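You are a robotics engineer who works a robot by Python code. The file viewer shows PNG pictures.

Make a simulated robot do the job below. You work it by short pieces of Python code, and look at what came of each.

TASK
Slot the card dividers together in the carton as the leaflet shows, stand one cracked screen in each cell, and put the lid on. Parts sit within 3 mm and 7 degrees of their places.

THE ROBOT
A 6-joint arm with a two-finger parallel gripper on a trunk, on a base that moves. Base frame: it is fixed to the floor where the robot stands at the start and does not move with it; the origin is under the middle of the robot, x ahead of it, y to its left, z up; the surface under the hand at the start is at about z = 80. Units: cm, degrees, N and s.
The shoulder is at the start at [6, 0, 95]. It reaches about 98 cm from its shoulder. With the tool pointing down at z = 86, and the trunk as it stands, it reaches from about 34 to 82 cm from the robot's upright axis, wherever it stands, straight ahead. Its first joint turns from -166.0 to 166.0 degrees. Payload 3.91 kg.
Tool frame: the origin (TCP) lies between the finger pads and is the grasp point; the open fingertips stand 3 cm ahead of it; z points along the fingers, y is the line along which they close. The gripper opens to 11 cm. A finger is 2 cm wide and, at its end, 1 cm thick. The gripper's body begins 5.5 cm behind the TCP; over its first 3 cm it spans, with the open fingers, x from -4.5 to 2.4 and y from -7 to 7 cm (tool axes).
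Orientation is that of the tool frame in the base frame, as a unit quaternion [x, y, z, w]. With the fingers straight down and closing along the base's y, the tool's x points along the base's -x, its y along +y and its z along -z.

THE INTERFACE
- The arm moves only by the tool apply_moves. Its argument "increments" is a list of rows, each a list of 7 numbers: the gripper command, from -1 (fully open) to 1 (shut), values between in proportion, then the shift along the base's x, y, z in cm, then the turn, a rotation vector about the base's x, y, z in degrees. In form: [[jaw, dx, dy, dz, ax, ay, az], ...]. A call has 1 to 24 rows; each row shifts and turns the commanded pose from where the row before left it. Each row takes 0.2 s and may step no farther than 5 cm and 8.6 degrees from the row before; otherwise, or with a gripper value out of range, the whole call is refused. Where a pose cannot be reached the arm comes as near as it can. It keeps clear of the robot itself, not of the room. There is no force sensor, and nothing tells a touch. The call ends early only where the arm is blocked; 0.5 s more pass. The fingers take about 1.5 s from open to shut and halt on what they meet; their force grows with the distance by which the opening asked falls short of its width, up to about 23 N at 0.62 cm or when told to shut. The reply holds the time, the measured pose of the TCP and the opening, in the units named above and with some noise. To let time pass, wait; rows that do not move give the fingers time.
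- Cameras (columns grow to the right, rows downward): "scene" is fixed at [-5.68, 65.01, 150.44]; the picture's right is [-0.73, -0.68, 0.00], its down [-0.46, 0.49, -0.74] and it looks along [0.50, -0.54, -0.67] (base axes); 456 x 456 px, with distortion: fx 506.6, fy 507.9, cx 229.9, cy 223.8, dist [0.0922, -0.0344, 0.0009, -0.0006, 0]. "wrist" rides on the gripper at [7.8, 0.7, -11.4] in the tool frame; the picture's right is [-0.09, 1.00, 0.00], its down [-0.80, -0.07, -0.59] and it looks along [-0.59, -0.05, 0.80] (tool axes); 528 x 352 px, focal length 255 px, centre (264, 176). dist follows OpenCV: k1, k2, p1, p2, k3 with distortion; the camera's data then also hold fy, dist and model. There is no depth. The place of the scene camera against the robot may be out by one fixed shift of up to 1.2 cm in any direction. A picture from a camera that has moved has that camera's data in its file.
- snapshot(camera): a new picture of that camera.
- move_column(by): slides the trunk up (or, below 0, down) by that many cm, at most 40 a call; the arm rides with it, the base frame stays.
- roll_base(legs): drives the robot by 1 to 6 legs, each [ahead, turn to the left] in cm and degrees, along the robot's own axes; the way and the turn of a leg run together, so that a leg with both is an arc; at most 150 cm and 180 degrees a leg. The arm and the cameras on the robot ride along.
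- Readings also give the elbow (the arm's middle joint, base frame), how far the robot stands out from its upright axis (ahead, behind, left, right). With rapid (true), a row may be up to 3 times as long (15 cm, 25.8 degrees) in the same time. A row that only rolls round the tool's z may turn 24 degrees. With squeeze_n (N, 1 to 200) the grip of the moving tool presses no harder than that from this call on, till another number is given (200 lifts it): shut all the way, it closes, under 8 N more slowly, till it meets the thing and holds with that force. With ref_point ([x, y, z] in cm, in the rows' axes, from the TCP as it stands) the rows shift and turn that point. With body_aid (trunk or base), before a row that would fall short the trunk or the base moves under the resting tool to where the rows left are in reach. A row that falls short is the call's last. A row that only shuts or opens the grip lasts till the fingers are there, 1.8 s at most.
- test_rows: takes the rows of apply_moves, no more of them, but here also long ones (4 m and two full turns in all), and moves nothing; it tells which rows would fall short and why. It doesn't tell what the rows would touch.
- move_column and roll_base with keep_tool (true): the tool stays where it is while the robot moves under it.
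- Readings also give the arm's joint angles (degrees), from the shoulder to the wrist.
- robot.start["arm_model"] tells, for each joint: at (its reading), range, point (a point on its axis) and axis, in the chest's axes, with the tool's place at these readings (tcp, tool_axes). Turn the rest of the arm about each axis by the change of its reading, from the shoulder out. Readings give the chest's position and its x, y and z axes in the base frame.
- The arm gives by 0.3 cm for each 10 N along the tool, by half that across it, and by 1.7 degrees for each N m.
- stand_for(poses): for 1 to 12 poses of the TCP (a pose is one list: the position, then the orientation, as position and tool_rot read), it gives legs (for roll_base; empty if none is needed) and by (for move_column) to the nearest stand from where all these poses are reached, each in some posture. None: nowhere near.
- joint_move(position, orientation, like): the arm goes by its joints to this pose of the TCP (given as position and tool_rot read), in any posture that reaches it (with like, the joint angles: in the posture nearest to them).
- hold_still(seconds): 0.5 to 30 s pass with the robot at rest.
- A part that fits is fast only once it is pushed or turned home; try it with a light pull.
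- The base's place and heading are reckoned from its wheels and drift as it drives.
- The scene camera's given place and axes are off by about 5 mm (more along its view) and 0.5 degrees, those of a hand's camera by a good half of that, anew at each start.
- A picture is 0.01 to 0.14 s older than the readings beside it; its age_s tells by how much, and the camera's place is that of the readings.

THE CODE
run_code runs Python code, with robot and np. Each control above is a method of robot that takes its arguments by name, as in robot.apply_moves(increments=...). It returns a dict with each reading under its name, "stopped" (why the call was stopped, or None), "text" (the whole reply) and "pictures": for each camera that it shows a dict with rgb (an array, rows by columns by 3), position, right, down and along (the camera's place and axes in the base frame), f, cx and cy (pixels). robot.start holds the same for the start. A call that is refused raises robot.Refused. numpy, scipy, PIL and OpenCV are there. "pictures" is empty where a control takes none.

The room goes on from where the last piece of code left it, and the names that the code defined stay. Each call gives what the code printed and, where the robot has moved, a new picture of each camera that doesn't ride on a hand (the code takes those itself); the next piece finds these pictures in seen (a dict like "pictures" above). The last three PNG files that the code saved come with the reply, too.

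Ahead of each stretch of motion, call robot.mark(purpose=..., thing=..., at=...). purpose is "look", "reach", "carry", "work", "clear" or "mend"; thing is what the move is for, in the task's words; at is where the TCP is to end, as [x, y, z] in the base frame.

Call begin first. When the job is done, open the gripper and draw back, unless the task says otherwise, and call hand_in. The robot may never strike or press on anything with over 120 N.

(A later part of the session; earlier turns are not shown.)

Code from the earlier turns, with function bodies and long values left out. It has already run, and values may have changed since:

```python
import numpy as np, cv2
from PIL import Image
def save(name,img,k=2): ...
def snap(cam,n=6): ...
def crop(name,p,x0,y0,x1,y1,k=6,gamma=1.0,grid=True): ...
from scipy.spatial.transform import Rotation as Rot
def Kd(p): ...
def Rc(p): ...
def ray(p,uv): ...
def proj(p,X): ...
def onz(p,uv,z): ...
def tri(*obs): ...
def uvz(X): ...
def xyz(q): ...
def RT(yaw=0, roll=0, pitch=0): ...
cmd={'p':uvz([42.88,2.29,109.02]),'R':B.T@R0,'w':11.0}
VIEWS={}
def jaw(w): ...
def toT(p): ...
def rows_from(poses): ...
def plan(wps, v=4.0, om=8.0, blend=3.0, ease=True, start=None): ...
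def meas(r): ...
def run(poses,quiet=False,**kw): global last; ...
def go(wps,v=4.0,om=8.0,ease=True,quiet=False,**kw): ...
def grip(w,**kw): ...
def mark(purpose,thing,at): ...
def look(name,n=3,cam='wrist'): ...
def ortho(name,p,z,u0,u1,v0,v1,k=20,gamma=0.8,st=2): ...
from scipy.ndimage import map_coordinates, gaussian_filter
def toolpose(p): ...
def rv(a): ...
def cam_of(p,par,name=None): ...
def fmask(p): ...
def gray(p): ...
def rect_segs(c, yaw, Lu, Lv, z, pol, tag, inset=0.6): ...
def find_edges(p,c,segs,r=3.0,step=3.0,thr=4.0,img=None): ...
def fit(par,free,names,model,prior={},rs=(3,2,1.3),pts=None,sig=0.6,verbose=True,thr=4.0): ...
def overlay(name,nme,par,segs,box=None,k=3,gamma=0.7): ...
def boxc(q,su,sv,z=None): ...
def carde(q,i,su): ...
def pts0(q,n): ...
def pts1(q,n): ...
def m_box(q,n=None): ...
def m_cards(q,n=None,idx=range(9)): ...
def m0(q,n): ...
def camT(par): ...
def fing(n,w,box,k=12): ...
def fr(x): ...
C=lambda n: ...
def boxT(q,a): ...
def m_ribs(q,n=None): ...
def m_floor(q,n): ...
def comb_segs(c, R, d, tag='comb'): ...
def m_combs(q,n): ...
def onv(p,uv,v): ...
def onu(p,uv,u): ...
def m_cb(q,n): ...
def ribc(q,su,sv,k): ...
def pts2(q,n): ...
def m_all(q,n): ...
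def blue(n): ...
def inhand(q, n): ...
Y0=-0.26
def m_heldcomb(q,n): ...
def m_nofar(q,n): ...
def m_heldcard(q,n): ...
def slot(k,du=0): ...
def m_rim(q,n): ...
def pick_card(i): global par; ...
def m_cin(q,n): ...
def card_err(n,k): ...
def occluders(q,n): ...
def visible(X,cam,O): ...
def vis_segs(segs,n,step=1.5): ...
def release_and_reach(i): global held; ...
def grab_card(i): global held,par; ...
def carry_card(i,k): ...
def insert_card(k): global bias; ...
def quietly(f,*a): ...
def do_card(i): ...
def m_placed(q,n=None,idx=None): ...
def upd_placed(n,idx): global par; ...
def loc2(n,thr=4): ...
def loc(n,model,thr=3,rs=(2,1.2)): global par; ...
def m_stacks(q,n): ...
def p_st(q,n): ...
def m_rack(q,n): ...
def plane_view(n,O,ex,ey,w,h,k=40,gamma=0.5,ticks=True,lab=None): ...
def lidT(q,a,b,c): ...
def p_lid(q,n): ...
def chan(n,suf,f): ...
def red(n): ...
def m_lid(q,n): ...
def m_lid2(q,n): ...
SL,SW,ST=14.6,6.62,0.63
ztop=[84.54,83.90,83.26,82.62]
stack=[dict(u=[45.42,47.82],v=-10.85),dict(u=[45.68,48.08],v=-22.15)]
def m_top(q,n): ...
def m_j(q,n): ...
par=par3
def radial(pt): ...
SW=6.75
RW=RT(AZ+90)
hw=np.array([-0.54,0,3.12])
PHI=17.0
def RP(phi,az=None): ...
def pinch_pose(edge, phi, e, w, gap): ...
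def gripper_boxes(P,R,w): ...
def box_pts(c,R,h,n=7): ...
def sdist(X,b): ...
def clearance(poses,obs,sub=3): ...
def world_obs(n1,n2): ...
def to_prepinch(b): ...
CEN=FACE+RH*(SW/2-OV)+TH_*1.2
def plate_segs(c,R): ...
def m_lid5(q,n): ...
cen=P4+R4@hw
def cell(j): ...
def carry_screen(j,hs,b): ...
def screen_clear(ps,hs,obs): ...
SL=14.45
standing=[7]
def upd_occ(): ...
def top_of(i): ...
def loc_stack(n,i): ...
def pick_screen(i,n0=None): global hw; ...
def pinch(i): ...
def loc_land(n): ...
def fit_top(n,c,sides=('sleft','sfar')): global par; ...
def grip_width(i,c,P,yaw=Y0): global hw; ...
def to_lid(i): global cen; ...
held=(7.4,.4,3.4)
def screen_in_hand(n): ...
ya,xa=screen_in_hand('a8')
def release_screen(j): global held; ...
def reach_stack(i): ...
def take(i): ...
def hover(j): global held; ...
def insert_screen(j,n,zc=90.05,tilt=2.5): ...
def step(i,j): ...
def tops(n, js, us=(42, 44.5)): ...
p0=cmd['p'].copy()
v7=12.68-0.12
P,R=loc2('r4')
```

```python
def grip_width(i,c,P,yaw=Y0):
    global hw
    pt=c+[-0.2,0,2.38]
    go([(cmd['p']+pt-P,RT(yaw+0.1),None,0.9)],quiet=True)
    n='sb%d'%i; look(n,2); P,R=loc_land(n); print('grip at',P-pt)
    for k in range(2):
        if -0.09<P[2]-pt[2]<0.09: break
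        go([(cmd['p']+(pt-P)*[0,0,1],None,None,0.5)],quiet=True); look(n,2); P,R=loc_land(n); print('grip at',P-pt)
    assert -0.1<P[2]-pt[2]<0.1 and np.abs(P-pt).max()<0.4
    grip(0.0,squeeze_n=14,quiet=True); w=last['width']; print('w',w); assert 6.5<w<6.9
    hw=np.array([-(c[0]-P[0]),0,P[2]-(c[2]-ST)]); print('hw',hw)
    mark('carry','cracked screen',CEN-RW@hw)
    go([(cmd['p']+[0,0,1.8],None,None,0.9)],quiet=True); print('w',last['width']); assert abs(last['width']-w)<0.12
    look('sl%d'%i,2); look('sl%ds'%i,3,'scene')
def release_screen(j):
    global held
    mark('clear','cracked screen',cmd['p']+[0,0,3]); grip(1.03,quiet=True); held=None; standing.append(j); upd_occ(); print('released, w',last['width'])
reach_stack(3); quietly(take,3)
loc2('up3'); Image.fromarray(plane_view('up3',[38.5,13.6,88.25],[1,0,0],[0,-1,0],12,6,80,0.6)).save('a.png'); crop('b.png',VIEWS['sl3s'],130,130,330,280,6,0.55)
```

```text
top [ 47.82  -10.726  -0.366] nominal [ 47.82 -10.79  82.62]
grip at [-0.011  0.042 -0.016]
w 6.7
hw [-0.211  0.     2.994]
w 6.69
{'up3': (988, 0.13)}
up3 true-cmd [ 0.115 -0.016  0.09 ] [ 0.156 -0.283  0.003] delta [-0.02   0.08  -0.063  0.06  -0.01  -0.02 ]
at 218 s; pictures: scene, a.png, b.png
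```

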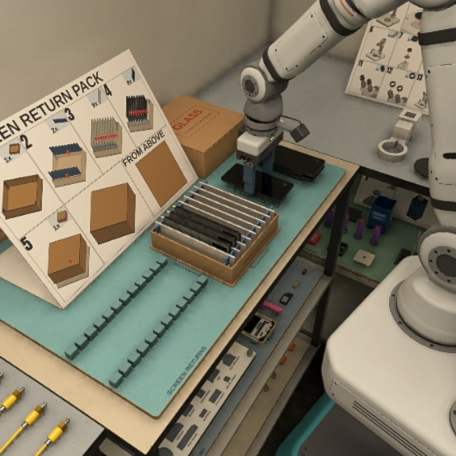

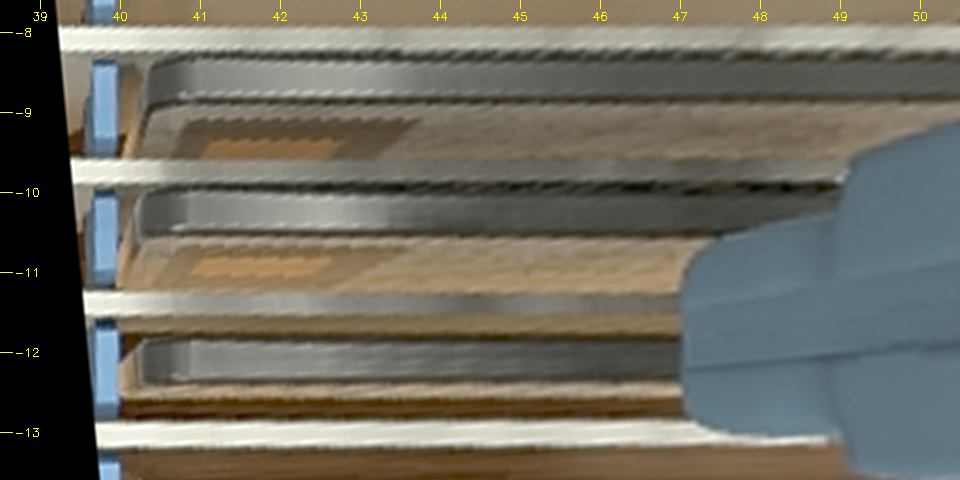

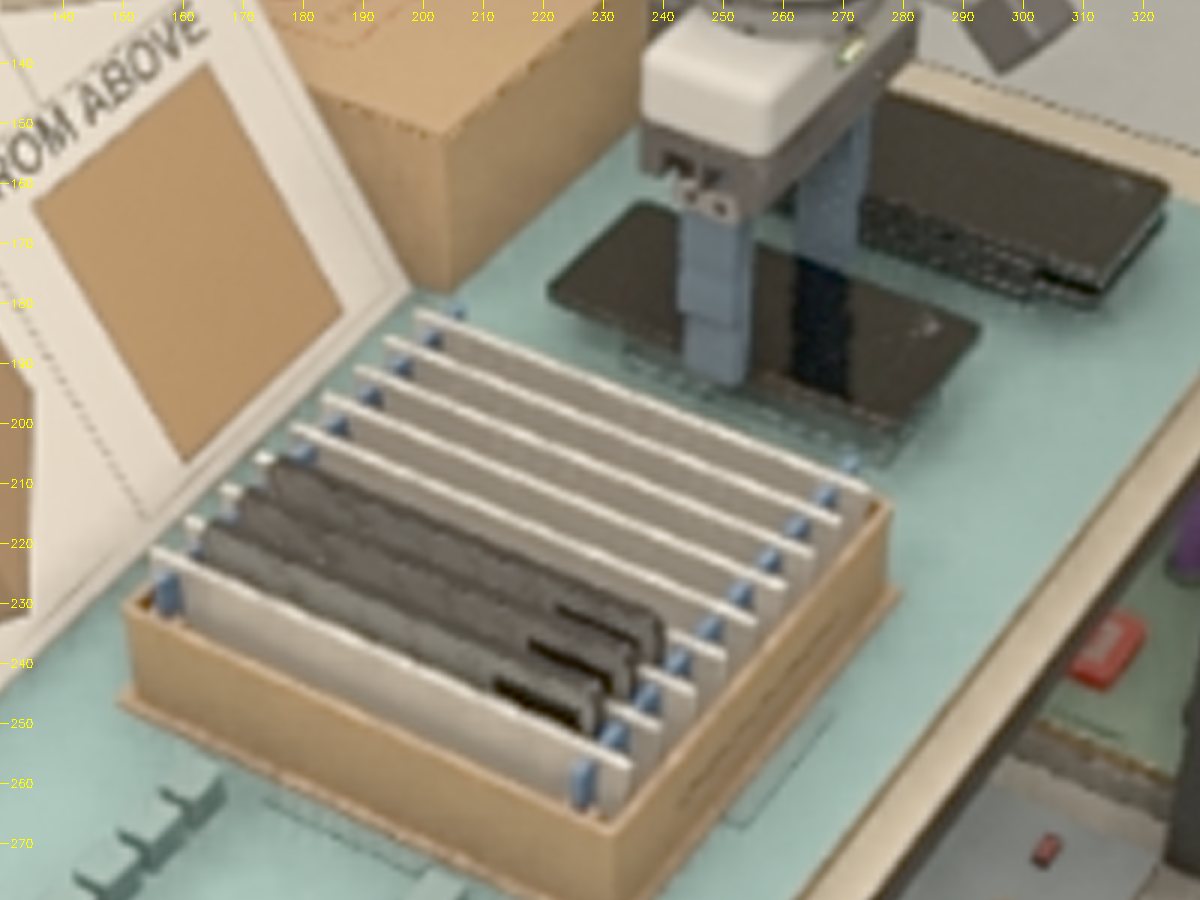

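```python
PIN=np.array([56.402,-16.821,89.552])+RP(PHI)[:,2]*0.17
def step(i,j):
    to_lid(i); pinch(i); n=hover(j); insert_screen(j,n,zc=89.92,tilt=2.8)
hs=np.array([-1.05,-0.02,1.72])
quietly(step,3,4)
release_screen(4); look('sr4',2); loc2('sr4')
Image.fromarray(np.vstack([plane_view(n,[38.5,12.6,88.25],[1,0,0],[0,-1,0],12,7.5,80,0.6) for n in('sg4','sr4')])).save('a.png')
crop('b.png',VIEWS['sd3'],230,60,528,240,4,0.6)
```

```text
set down at [0.174 0.039 0.219] w 6.7
J [5.8, 21.0, 0.0, 143.1, 0.5, -56.8, -90.2]
edge match 0.9836447 -2 -1
w 0.53
se4 bottom y 0.079 spread 0.008 corner row 38.5 end x 5.924
bottom [47.889  6.758 87.432] needs [-0.371 -0.024]
half way: bottom [47.561  6.689 83.265] needs [-0.044  0.045] TCP [46.261  6.293 91.85 ]
seated: bottom [47.492  6.865 81.445] needs [ 0.026 -0.131] TCP [46.194  6.467 90.031]
released, w 0.96
{'sr4': (841, 0.21)}
sr4 true-cmd [0.198 0.271 0.185] [ 0.113 -0.212  0.145] delta [-0.013  0.137 -0.084  0.081 -0.05  -0.032]
at 236 s; pictures: scene, a.png, b.png
```

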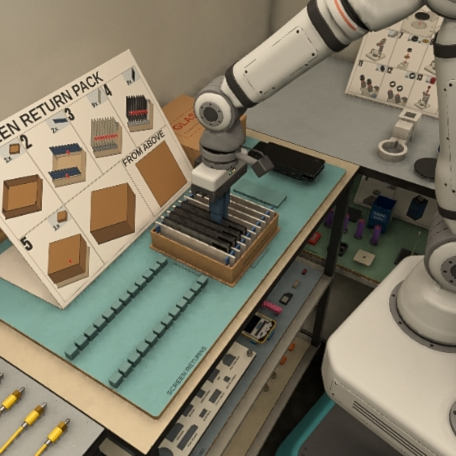

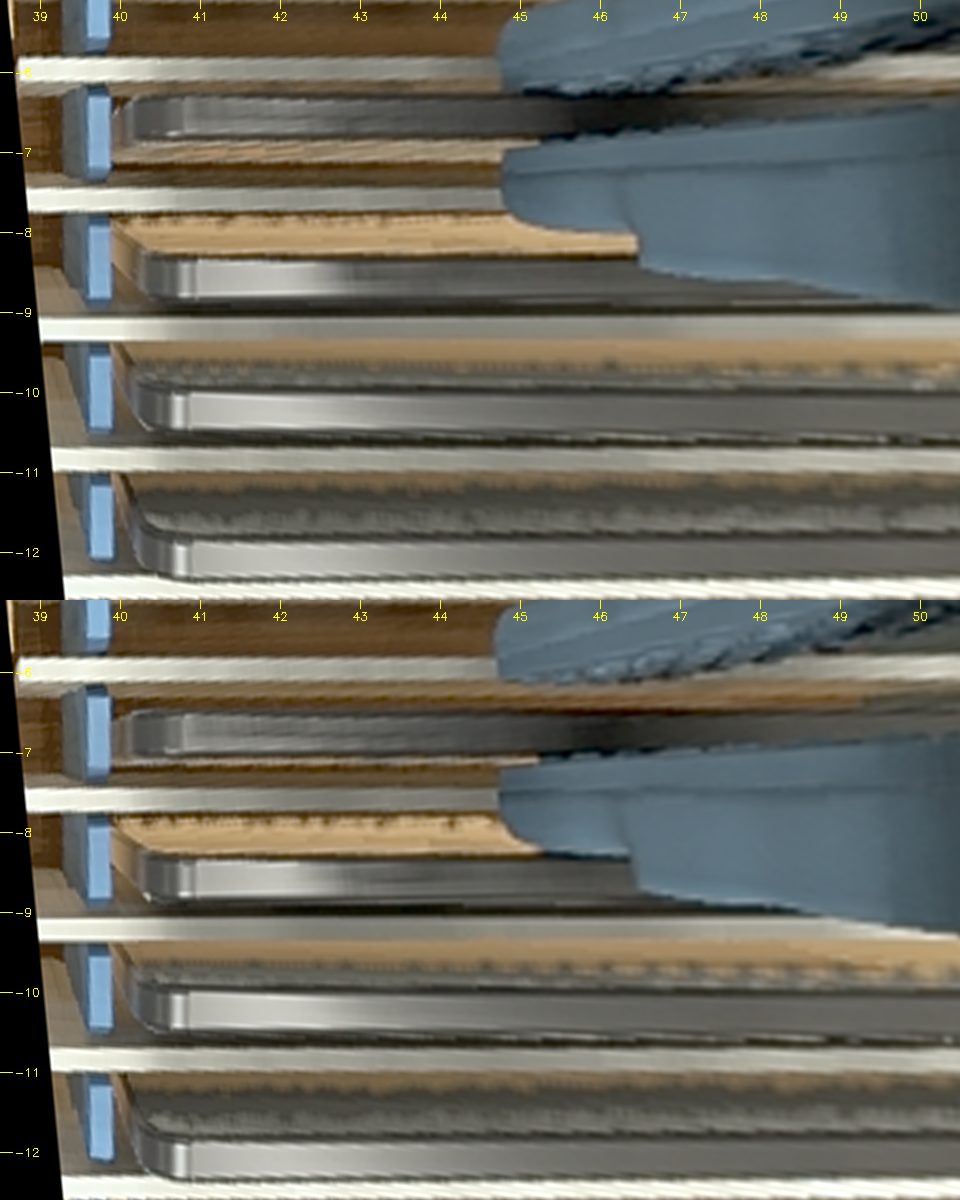

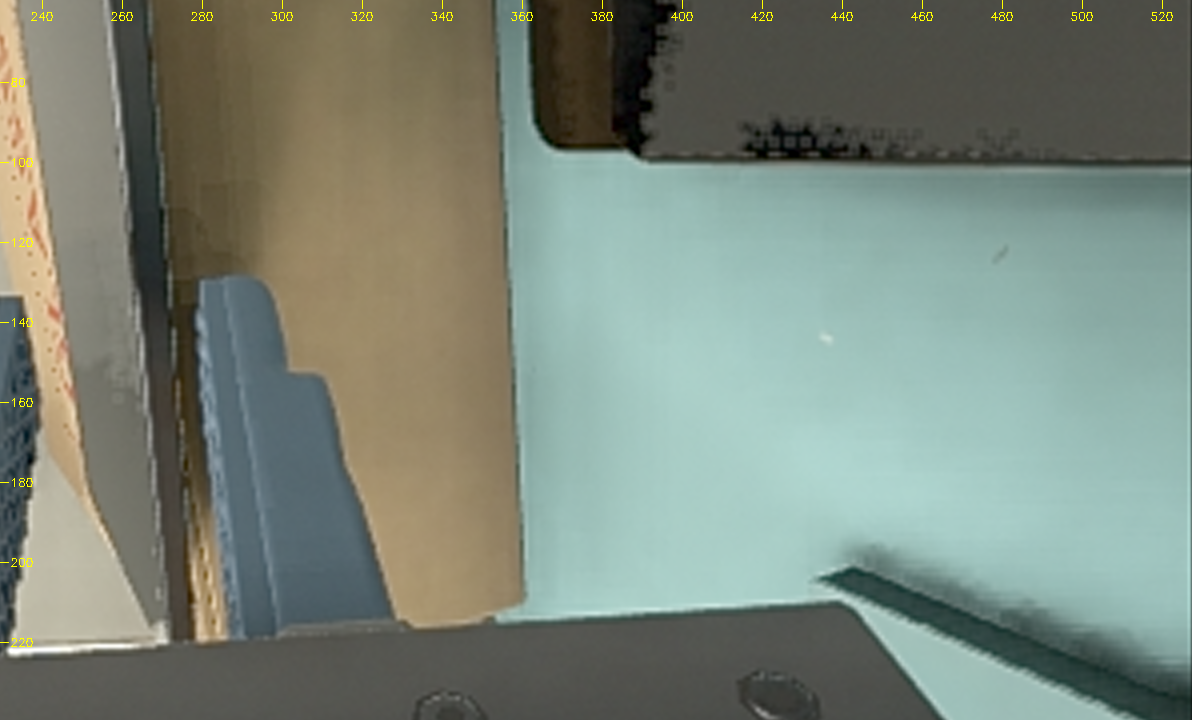

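```python
_loc_land=loc_land
def loc_land(n):
    i=int(n[2:])
    if i<4: return _loc_land(n)
    global par
    segs=[a for a in rect_segs(top_of(i),-.25,SL,SW,ztop[i%4]-.05,-1,'s',1.0) if a[0] in('sright','sleft')]; loc2.segs=segs
    par['d_'+n]=np.zeros(6)
    par=fit(par,['d_'+n],[n],lambda q,_:segs,{'d_'+n:(np.zeros(6),np.array([.01,.3,.2,.025,.03,.3]))},rs=(5,2,1.2),thr=8)
    P,R=C(n)['tool']; print('  ',n,'delta',par['d_'+n],len(fit.O[n])); assert len(fit.O[n])>60; return P,R
def take(i):
    n='sa%d'%i; look(n,2); P,R=loc_land(n); grip_width(i,top_of(i),P)
def reach_stack(i):
    p0=cmd['p'].copy(); c=top_of(i); pt=c+[-0.2,0,2.38]-[0.08,0,0.3]
    go([(p0+[0,-0.06,2.3],None,None,0.9)],quiet=True)
    look('up%d'%i,2)
    mark('reach','cracked screen',c+[-0.2,0,2.38])
    go([(p0+[0,-1.0,3.6],None,None,2.0),(np.r_[pt[:2],93.0]+[0,1.5,0],RT(Y0),8.0),(pt+[0,0,3.5],None,None,3),(pt+[0,0,1.3],None,None,2.0)],quiet=True)
reach_stack(4); quietly(take,4)
loc2('up4'); Image.fromarray(plane_view('up4',[38.5,13.1,88.25],[1,0,0],[0,-1,0],12,8,80,0.6)).save('a.png'); crop('b.png',VIEWS['sl4s'],200,110,350,230,8,0.55)
overlay('c.png','sb4',par,rect_segs(top_of(4),-.25,SL,SW,ztop[0]-.05,-1,'s',1.0),(60,0,528,240),2.6,0.5)
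```

```text
sa4 delta [ 0.     0.052 -0.008  0.    -0.001  0.02 ] 93
   sb4 delta [ 0.     0.059  0.068  0.    -0.001  0.004] 80
grip at [-0.2   -0.174 -0.034]
w 6.71
hw [-0.4    0.     2.976]
w 6.71
{'up4': (935, 0.23)}
up4 true-cmd [0.183 0.212 0.104] [ 0.047 -0.221  0.101] delta [ 0.004  0.114 -0.079  0.056 -0.035 -0.053]
at 243 s; pictures: scene, a.png, b.png, c.png
```

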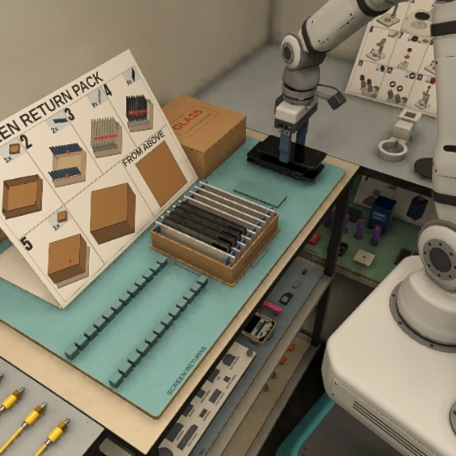

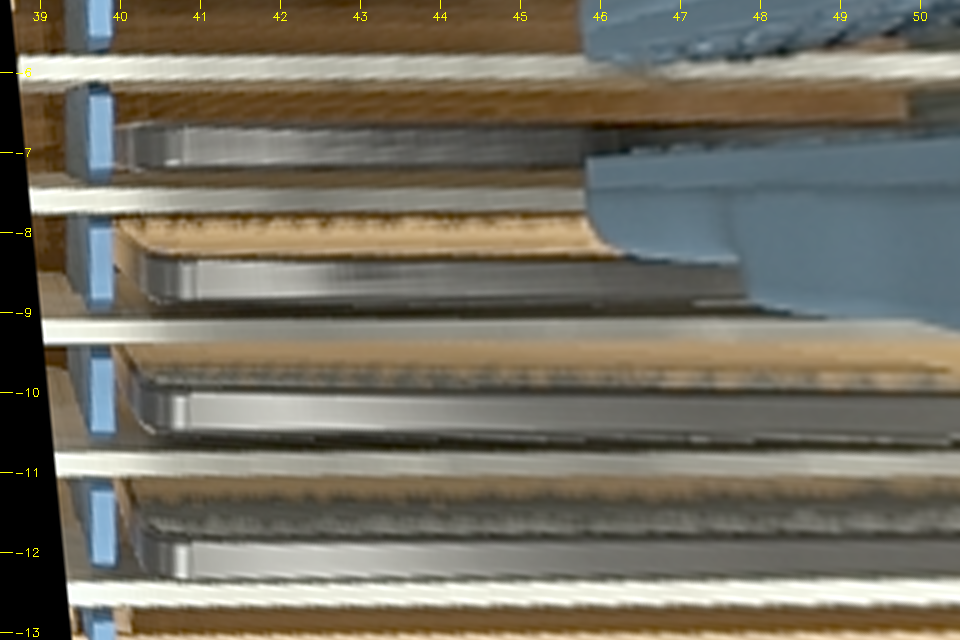

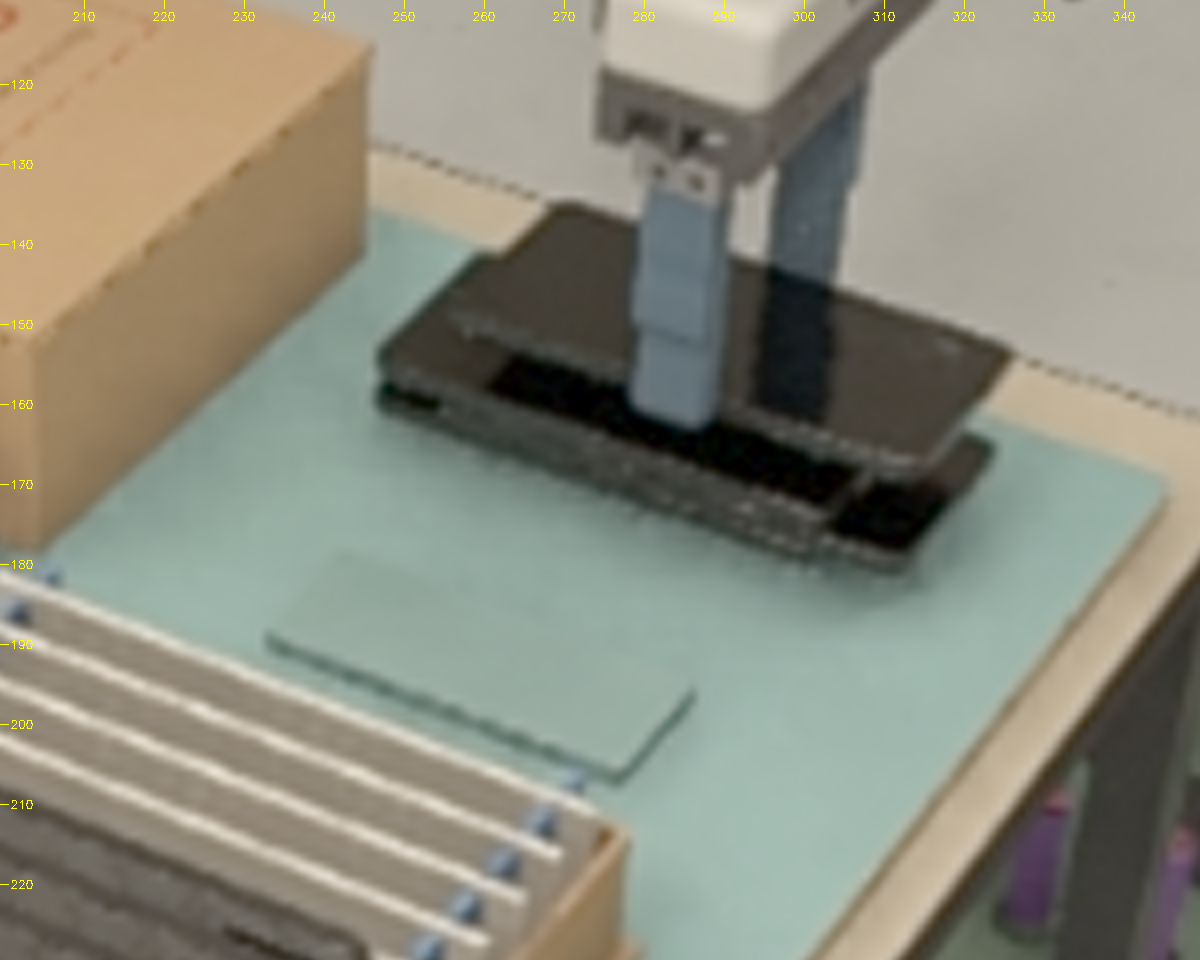

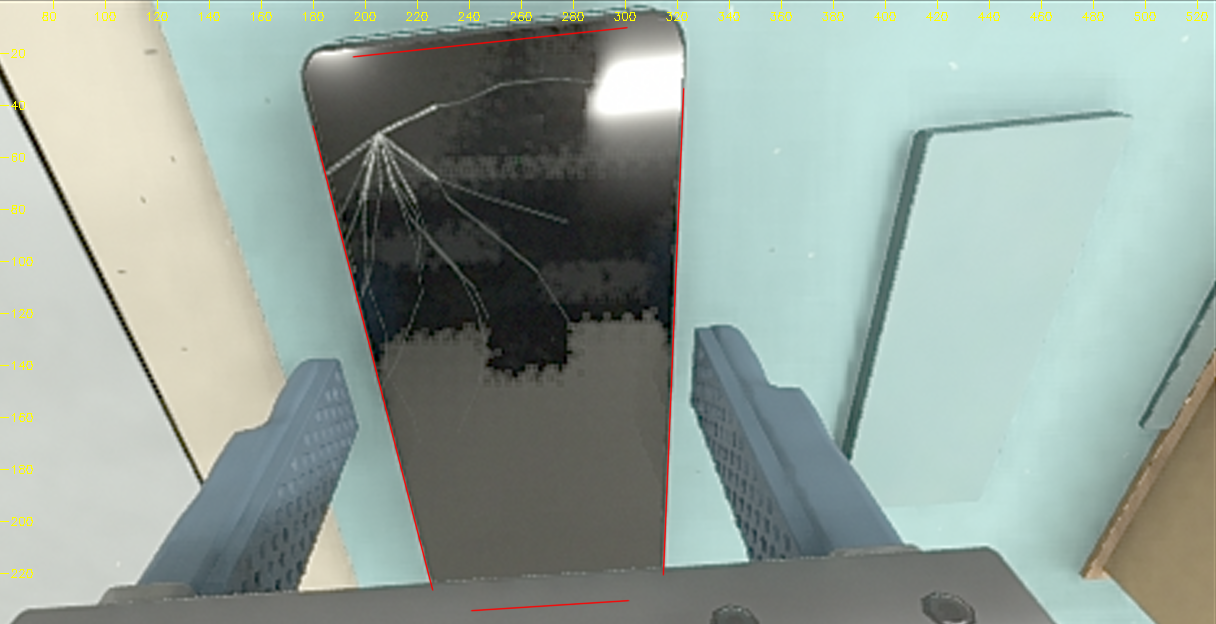

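```python
def measure_tops(n,js,u0=41.2,u1=44.5,show=None):
    c=C(n); res={}; ims=[]
    for j in js:
        vs=cell(j)[1]+np.arange(-1.2,1.201,0.02); X=np.array([[u,v,88.22] for u in np.linspace(u0,u1,14) for v in vs]); q=proj(c,X)
        rgb=np.stack([map_coordinates(VIEWS[n]['rgb'][...,k],[q[:,1],q[:,0]],order=1) for k in range(3)],-1).reshape(14,len(vs),3).mean(0)
        f=gaussian_filter((rgb[:,2]-rgb[:,1])/(rgb.sum(1)+20),1.5)       # the edge band is neutral, all else is yellowish
        m=np.convolve(f,np.ones(27)/27,'same'); m[:25]=-9; m[-25:]=-9; i=m.argmax()
        res[j]=round(float(vs[i]-cell(j)[1]),2)
    return res
for n in ['sr4','up4']: print(n,measure_tops(n,[4,5,6,7]))
print('up3',measure_tops('up3',[5,6,7]),'r0',measure_tops('r0',[5,6,7]))
def insert_screen(j,n,zc=89.92,tilt=2.8):
    P,R=C(n)['tool']; yb,xe=screen_in_hand(n); assert abs(yb)<0.35 and abs(xe-xa)<0.6
    hb=np.array([6.14+(xe-xa)-SL/2,yb-ya+0.02,8.5]); bot=P+R@hb; d=cell(j)-bot; print('bottom',bot,'needs',d[:2]); assert np.abs(d[:2]).max()<0.6
    e=Rot.from_matrix(R@RT(par['box'][2]).T).as_rotvec(degrees=True); th=tilt-np.degrees(hb[1]/6.75)-e[0]
    Rn=rv([0,0,-e[2]])@cmd['R']; Rt=rv([th,0,0])@Rn; sh=Rn@hb-Rt@hb
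    p0=cmd['p']+[d[0],d[1],0]
    go([(p0+[0,0,-0.4],Rn,None,0.5),(p0+sh+[0,0,-(P[2]-91.9)],Rt,None,1.2)],quiet=True)
    for k,zz in enumerate((90.6,90.35,None)):
        n='sf%d'%j; look(n,2); P,R=loc2(n); bot=P+R@hb; d=cell(j)-bot; print('bottom',bot,'needs',d[:2],'TCP',P); assert np.abs(d[:2]).max()<0.3
        d[np.abs(d)<0.07]=0
        if zz is None or not d[:2].any(): break
        go([(cmd['p']+[d[0]*.7,d[1]*.7,zz-P[2]],None,None,0.7)],quiet=True)
    p0=cmd['p'].copy()
    go(([(p0+[0,0,-(P[2]-90.5)],None,None,0.7)] if P[2]>90.8 else [])+[(p0+[0,0,-(P[2]-zc)],None,None,0.35)],quiet=True)
    n='sg%d'%j; look(n,2); P,R=loc2(n); bot=P+R@hb; print('seated: bottom',bot,'needs',(cell(j)-bot)[:2],'TCP',P); assert P[2]<90.4
    return cell(j)-bot
def step(i,j):
    global dlast
    to_lid(i); pinch(i); n=hover(j); print('standing',measure_tops(n,[k for k in standing if k<j+4])); dlast=insert_screen(j,n)
hw[0]+=0.3; stack[1]['u']=[45.42,47.82]; hs=np.array([-1.1,-0.02,1.72])
quietly(step,4,3)
Image.fromarray(np.vstack([plane_view(n,[38.5,10.6,88.25],[1,0,0],[0,-1,0],12,7.5,80,0.6) for n in('se3','sg3')])).save('a.png')
```

```text
sr4 {4: 0.02, 5: 0.12, 6: -0.06, 7: 0.04}
up4 {4: 0.2, 5: 0.12, 6: -0.04, 7: 0.04}
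up3 {5: 0.04, 6: -0.1, 7: 0.0} r0 {5: 0.06, 6: 0.5, 7: 0.68}
set down at [0.145 0.063 0.114] w 6.71
J [5.9, 21.2, 0.0, 143.1, 0.3, -57.2, -90.1]
edge match 0.9552284 -3 -3
w 0.57
standing {6: -0.04, 5: 0.12, 4: 0.28}
se3 bottom y 0.079 spread 0.009 corner row 38.8 end x 5.908
bottom [47.815  5.011 87.393] needs [-0.304 -0.069]
bottom [47.532  5.014 83.461] needs [-0.02  -0.072] TCP [46.291  4.588 91.949]
bottom [47.51   4.894 82.19 ] needs [0.002 0.048] TCP [46.258  4.489 90.678]
seated: bottom [47.52   4.923 81.532] needs [-0.008  0.02 ] TCP [46.221  4.504 90.013]
at 263 s; pictures: scene, a.png
```

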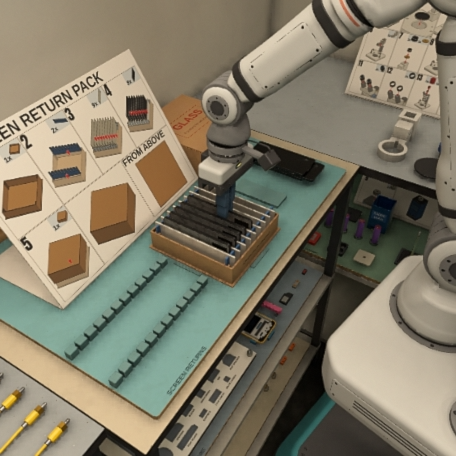

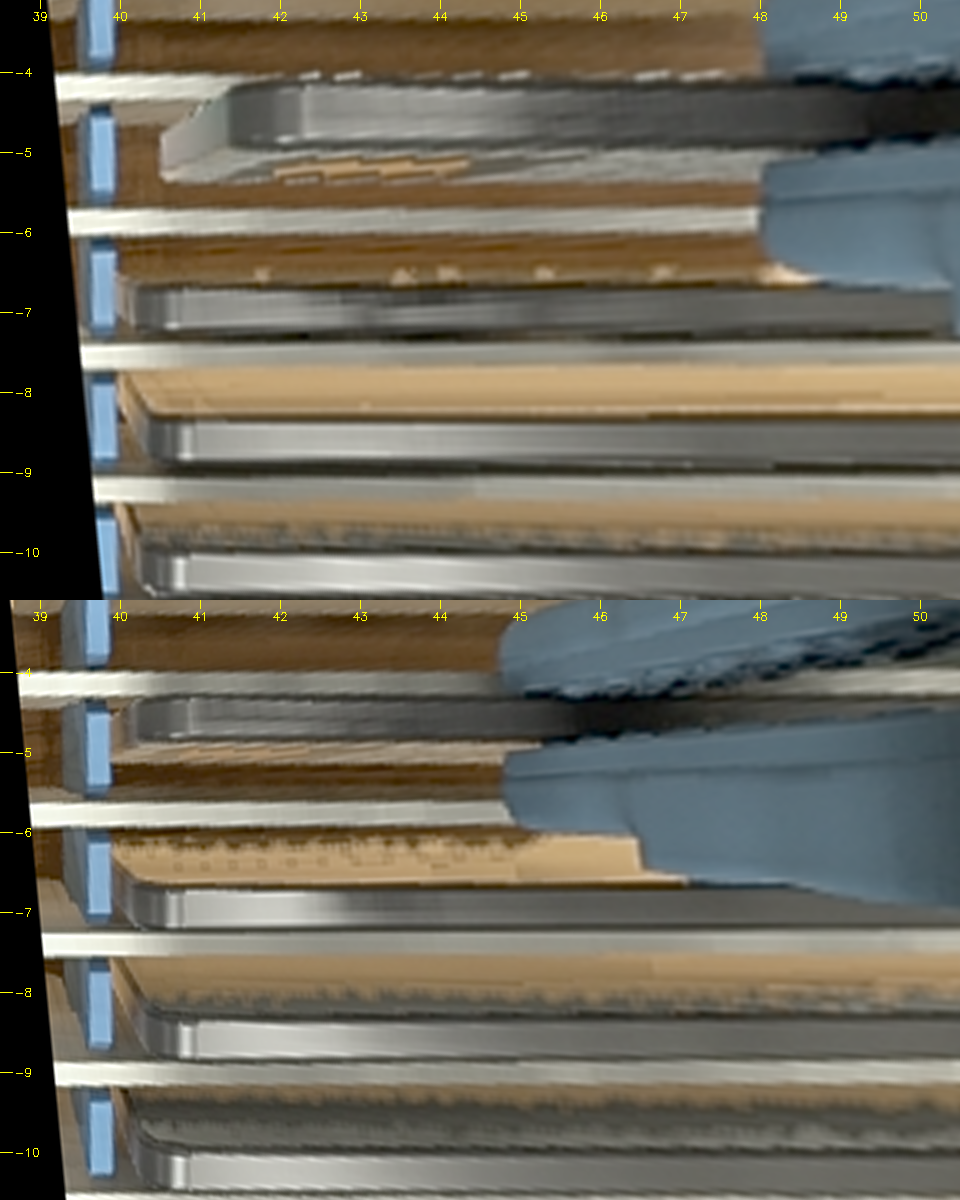

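```python
release_screen(3); p0=cmd['p'].copy()
mark('mend','cracked screen',[46.8,6.95,91.0])
pt=np.array([46.6,6.95-0.12,90.66])
go([(p0+[0,-0.05,2.2],None,None,0.9),(pt+[-0.2,0,1.3],RT(Y0),0.0,1.0),(pt+[0,0,0.9],None,None,0.4)],quiet=True)
look('r5',2); P,R=loc2('r5'); print(P,measure_tops('r5',[3,4,5]))
go([(cmd['p']+[0,0,90.83-P[2]],None,None,0.35)],quiet=True); look('r6',2); P,R=loc2('r6'); print(P)
go([(cmd['p']+[0.17,0,0],None,None,0.15)],quiet=True); look('r7',2); P,R=loc2('r7'); print(P,measure_tops('r7',[3,4,5]))
Image.fromarray(np.vstack([plane_view(n,[39,9.6,88.25],[1,0,0],[0,-1,0],8,5.5,100,0.6) for n in('r5','r7')])).save('a.png')
```

```text
released, w 1.24
{'r5': (858, 0.16)}
r5 true-cmd [0.222 0.125 0.101] [0.155 0.092 0.083] delta [-0.003  0.119 -0.05   0.086 -0.004  0.025]
[46.822  6.955 91.661] {3: -0.06, 4: 0.22, 5: 0.1}
{'r6': (854, 0.17)}
r6 true-cmd [0.113 0.165 0.251] [ 0.178 -0.003  0.099] delta [ 0.016  0.081  0.03   0.085 -0.01  -0.035]
[46.713  6.995 90.98 ]
{'r7': (854, 0.17)}
r7 true-cmd [0.075 0.202 0.26 ] [0.18  0.102 0.071] delta [-0.     0.089 -0.084  0.088 -0.016 -0.028]
[46.845  7.032 90.989] {3: -0.08, 4: 0.22, 5: 0.1}
at 269 s; pictures: scene, a.png
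```

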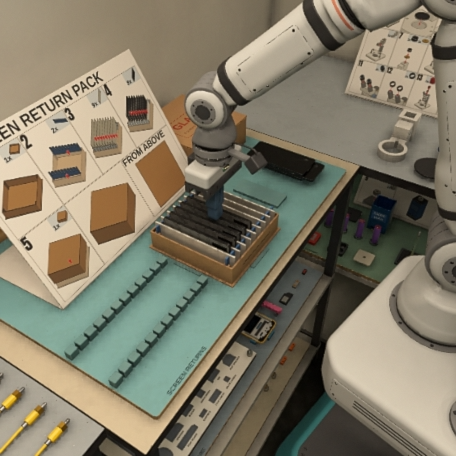

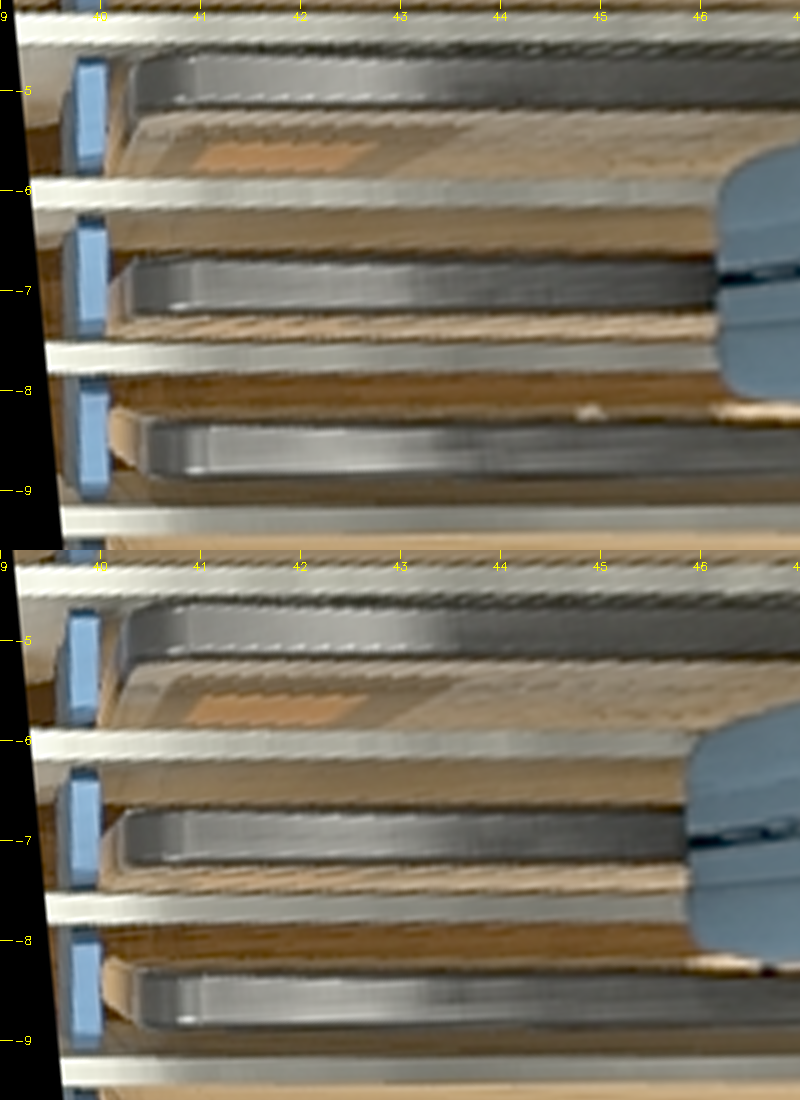

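```python
print(last['width'])
go([(cmd['p']+[0,0,-0.1],None,None,0.15),(cmd['p']+[0.17,0,-0.1],None,None,0.15)],quiet=True); look('r8',2); P,R=loc2('r8'); print(P,measure_tops('r8',[3,4,5]),last['width'])
Image.fromarray(np.vstack([plane_view(n,[39,9.6,88.25],[1,0,0],[0,-1,0],8,5.5,100,0.6) for n in('r7','r8')])).save('a.png')
```

```text
0.04
{'r8': (867, 0.19)}
r8 true-cmd [0.204 0.193 0.351] [0.147 0.101 0.088] delta [ 0.     0.099 -0.068  0.092 -0.017 -0.011]
[47.144  7.023 90.98 ] {3: -0.08, 4: 0.22, 5: 0.1} 0.04
at 270 s; pictures: scene, a.png
```

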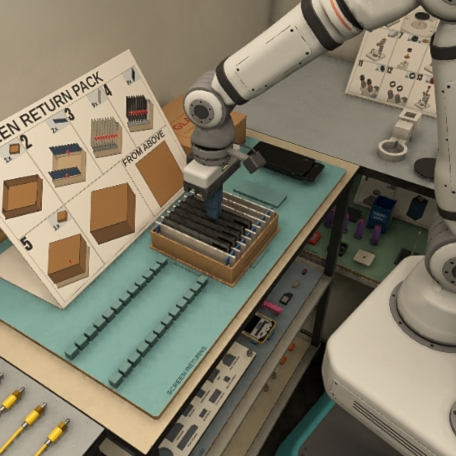

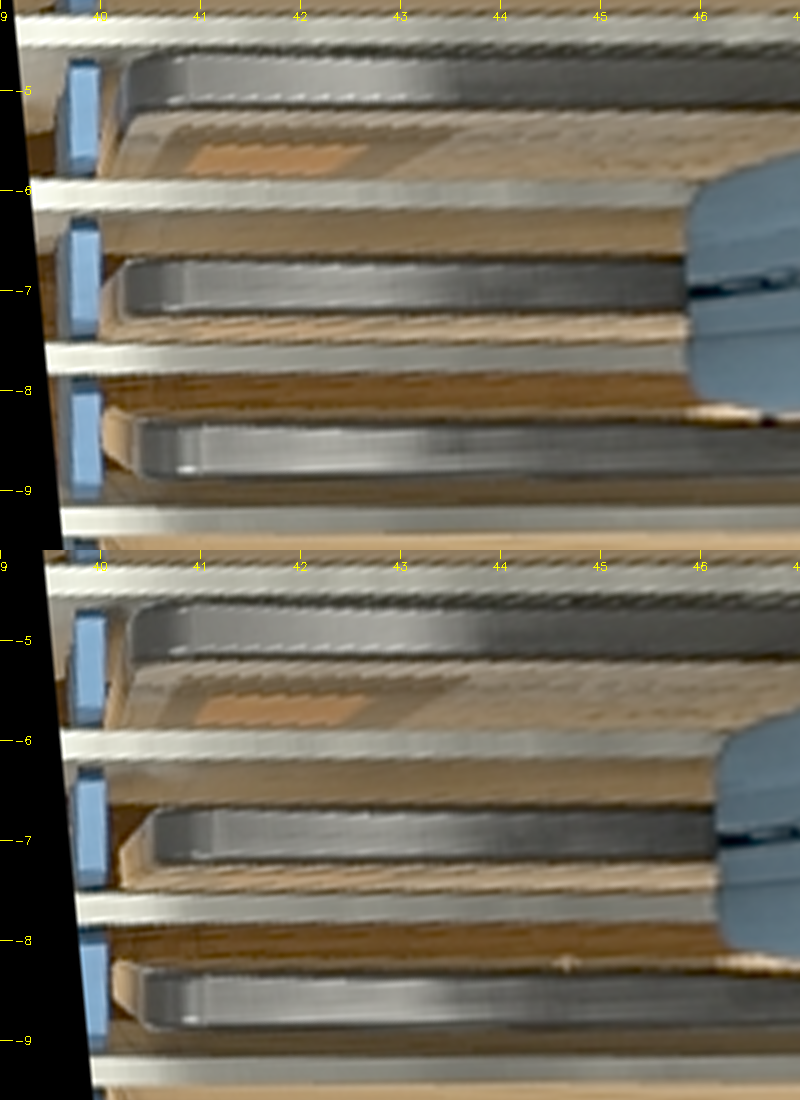

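```python
go([(cmd['p']+[-0.22,0,0],None,None,0.15)],quiet=True); look('r9',2); P,R=loc2('r9'); print(P,measure_tops('r9',[3,4,5]),last['width'])
Image.fromarray(np.vstack([plane_view(n,[39,9.6,88.25],[1,0,0],[0,-1,0],8,5.5,100,0.6) for n in('r9',)])).save('a.png')
```

```text
{'r9': (854, 0.18)}
r9 true-cmd [0.276 0.154 0.356] [ 0.177 -0.295  0.117] delta [ 0.003  0.124 -0.067  0.068  0.016 -0.048]
[46.996  6.984 90.985] {3: -0.06, 4: 0.18, 5: 0.1} 0.04
at 270 s; pictures: scene, a.png
```

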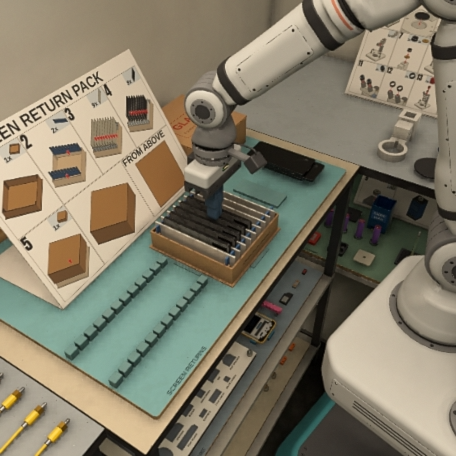

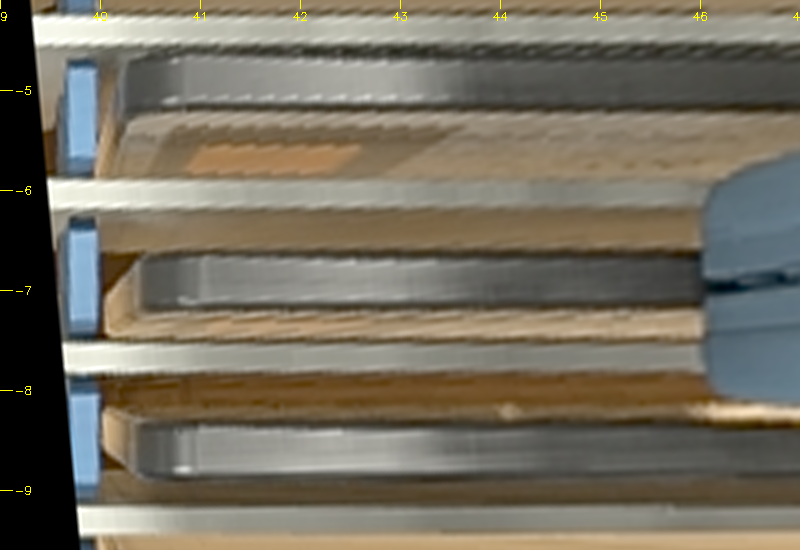

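```python
import inspect
_xa=xa; xa=_xa-0.05      # the last two sat 0.5-1 mm toward the near comb
reach_stack(5); quietly(take,5); quietly(step,5,2)
Image.fromarray(np.vstack([plane_view(n,[38.5,9.6,88.25],[1,0,0],[0,-1,0],12,7.5,80,0.6) for n in('se2','sg2')])).save('a.png')
```

```text
sa5 delta [ 0.     0.017  0.112 -0.    -0.001  0.101] 92
   sb5 delta [ 0.     0.091  0.076  0.    -0.     0.148] 82
grip at [ 0.091 -0.066 -0.008]
w 6.68
hw [-0.109  0.     3.002]
w 6.68
set down at [-0.008  0.203 -0.038] w 6.68
J [5.8, 20.8, 0.0, 143.4, 0.2, -56.9, -89.9]
edge match 0.9759512 -2 -3
w 0.56
standing {5: 0.12, 4: 0.3, 3: 0.0}
se2 bottom y 0.059 spread 0.012 corner row 40.8 end x 5.825
bottom [47.757  3.278 87.588] needs [-0.252 -0.128]
bottom [47.607  3.024 82.765] needs [-0.102  0.126] TCP [46.297  2.59  91.247]
bottom [47.553  3.268 82.796] needs [-0.048 -0.118] TCP [46.252  2.848 91.281]
bottom [47.528  3.237 81.85 ] needs [-0.022 -0.087] TCP [46.226  2.834 90.335]
seated: bottom [47.544  3.246 81.585] needs [-0.039 -0.096] TCP [46.241  2.839 90.07 ]
at 298 s; pictures: scene, a.png
```

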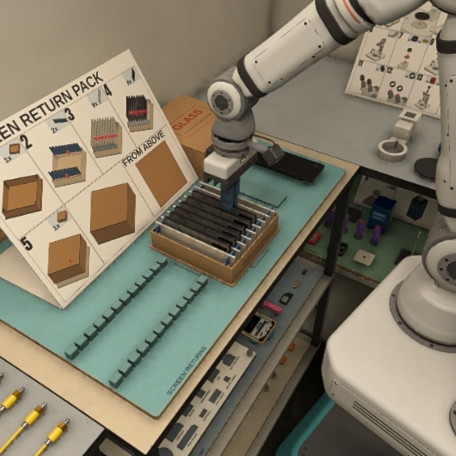

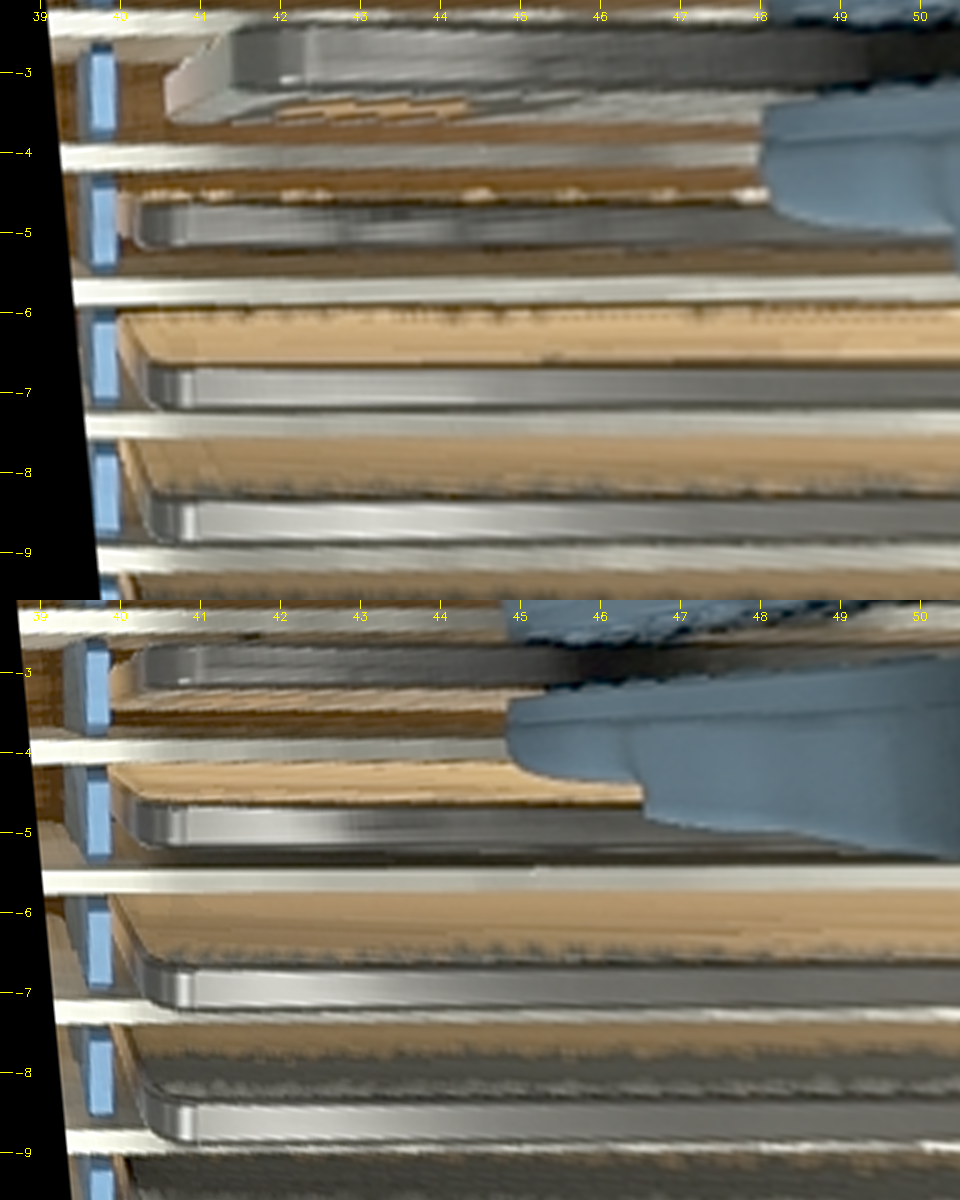

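```python
go([(cmd['p']+[0,-0.05,0.14],None,None,0.2),(cmd['p']+[0,-0.14,0.14],None,None,0.2),(cmd['p']+[0,-0.14,0],None,None,0.2)],quiet=True)
look('sh2',2); P,R=loc2('sh2'); print(P)
release_screen(2); reach_stack(6); quietly(take,6)
loc2('up6'); Image.fromarray(np.vstack([plane_view(n,[38.5,9.6,88.25],[1,0,0],[0,-1,0],12,7.5,80,0.6) for n in('sh2','up6')])).save('a.png')
```

```text
{'sh2': (491, 0.31)}
sh2 true-cmd [0.209 0.31  0.391] [ 0.278 -0.148 -0.006] delta [ 0.017  0.126 -0.079 -0.057 -0.006 -0.092]
[46.211  2.691 90.072]
released, w 0.97
   sa6 delta [-0.    -0.014  0.122 -0.     0.    -0.026] 93
   sb6 delta [0.    0.087 0.047 0.    0.    0.021] 79
grip at [0.03  0.113 0.022]
w 6.69
hw [-0.17   0.     3.032]
w 6.69
{'up6': (563, 0.31)}
up6 true-cmd [0.157 0.302 0.238] [ 0.286 -0.166  0.02 ] delta [-0.073  0.106 -0.073 -0.042 -0.016 -0.11 ]
at 307 s; pictures: scene, a.png
```

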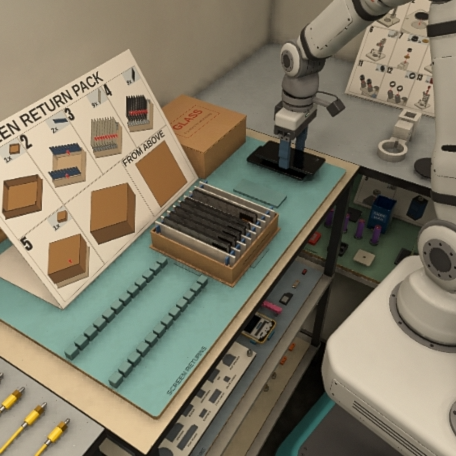

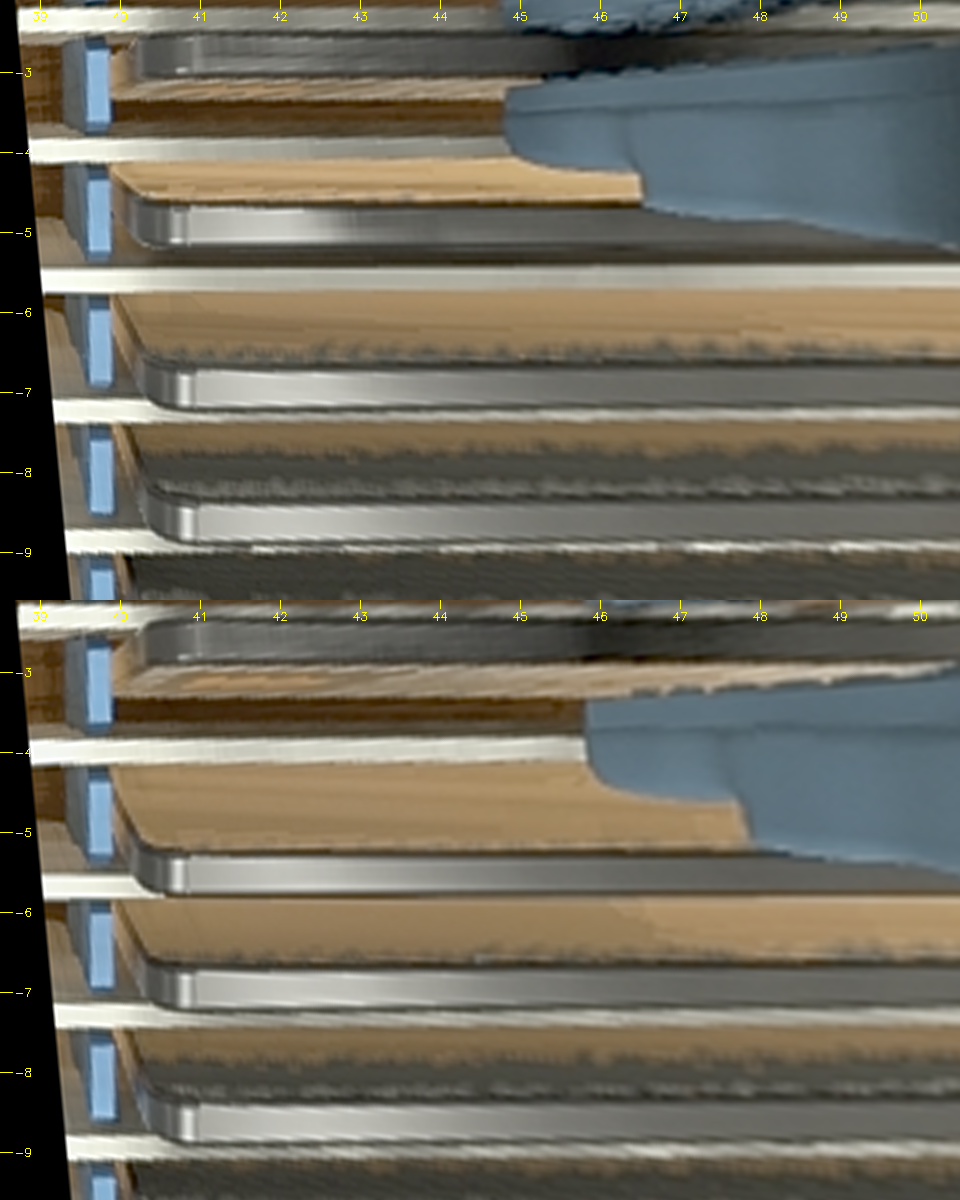

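```python
def to_lid(i,rel=True):
    global cen
    p0=cmd['p'].copy(); pt=CEN-RW@hw-[0.15,0.1,0.2]; w=last['width']
    w2=np.array([p0[0]+1.5,p0[1]+np.sign(-17.8-p0[1])*0.7,92.4])
    go([(w2,RT(8),None,2.5),(pt+[-1,0,1.8],RW),(pt+[0,0,0.5],None,None,1.2),(pt,None,None,0.5)],om=7.5,quiet=True)
    n='sc%d'%i; look(n,2); par['d_'+n]=np.zeros(6); P,R=C(n)['tool']; cen=P+R@hw; print('set down at',cen-CEN,'w',last['width'])
    assert abs(last['width']-w)<0.12
    if cen[2]-CEN[2]>0.25: go([(cmd['p']-[0,0,cen[2]-CEN[2]-0.1],None,None,0.5)],quiet=True)
    mark('clear','cracked screen',cmd['p']+[0,0,1])
    if rel: grip(8.0,quiet=True)
to_lid(6,False)
def fw(rgb):
    g=(rgb[...,2].astype(float)-rgb[...,0])[132:137,300:360].mean(0); i=np.where(g>12)[0]; return 300+i.max() if len(i) else None
a=robot.snapshot(camera='wrist'); print('before',fw(a['pictures']['wrist']['rgb']),last['time'])
r=run([(cmd['p']+[0,0,0.03],cmd['R'],7.17)],squeeze_n=200)
seq=[]
for k in range(8):
    a=robot.snapshot(camera='wrist'); seq.append(a['pictures']['wrist']['rgb']); print(fw(seq[-1]),end=' ')
Image.fromarray(np.hstack([crop(None,s,300,115,350,160,3.2,0.6,False) for s in seq])).save('a.png')
```

```text
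set down at [0.082 0.104 0.066] w 6.69
before 359 310.1
t 310.6 at [ 61.829 -17.338  91.61 ] err [0.39  0.188 0.268] rot err [-0.019  0.256  0.2  ] w 7.18 J [5.0, 31.6, 0.0, 87.9, -0.1, 60.7, -88.9]
359 359 359 359 359 359 359 359
at 311 s; pictures: scene, a.png
```

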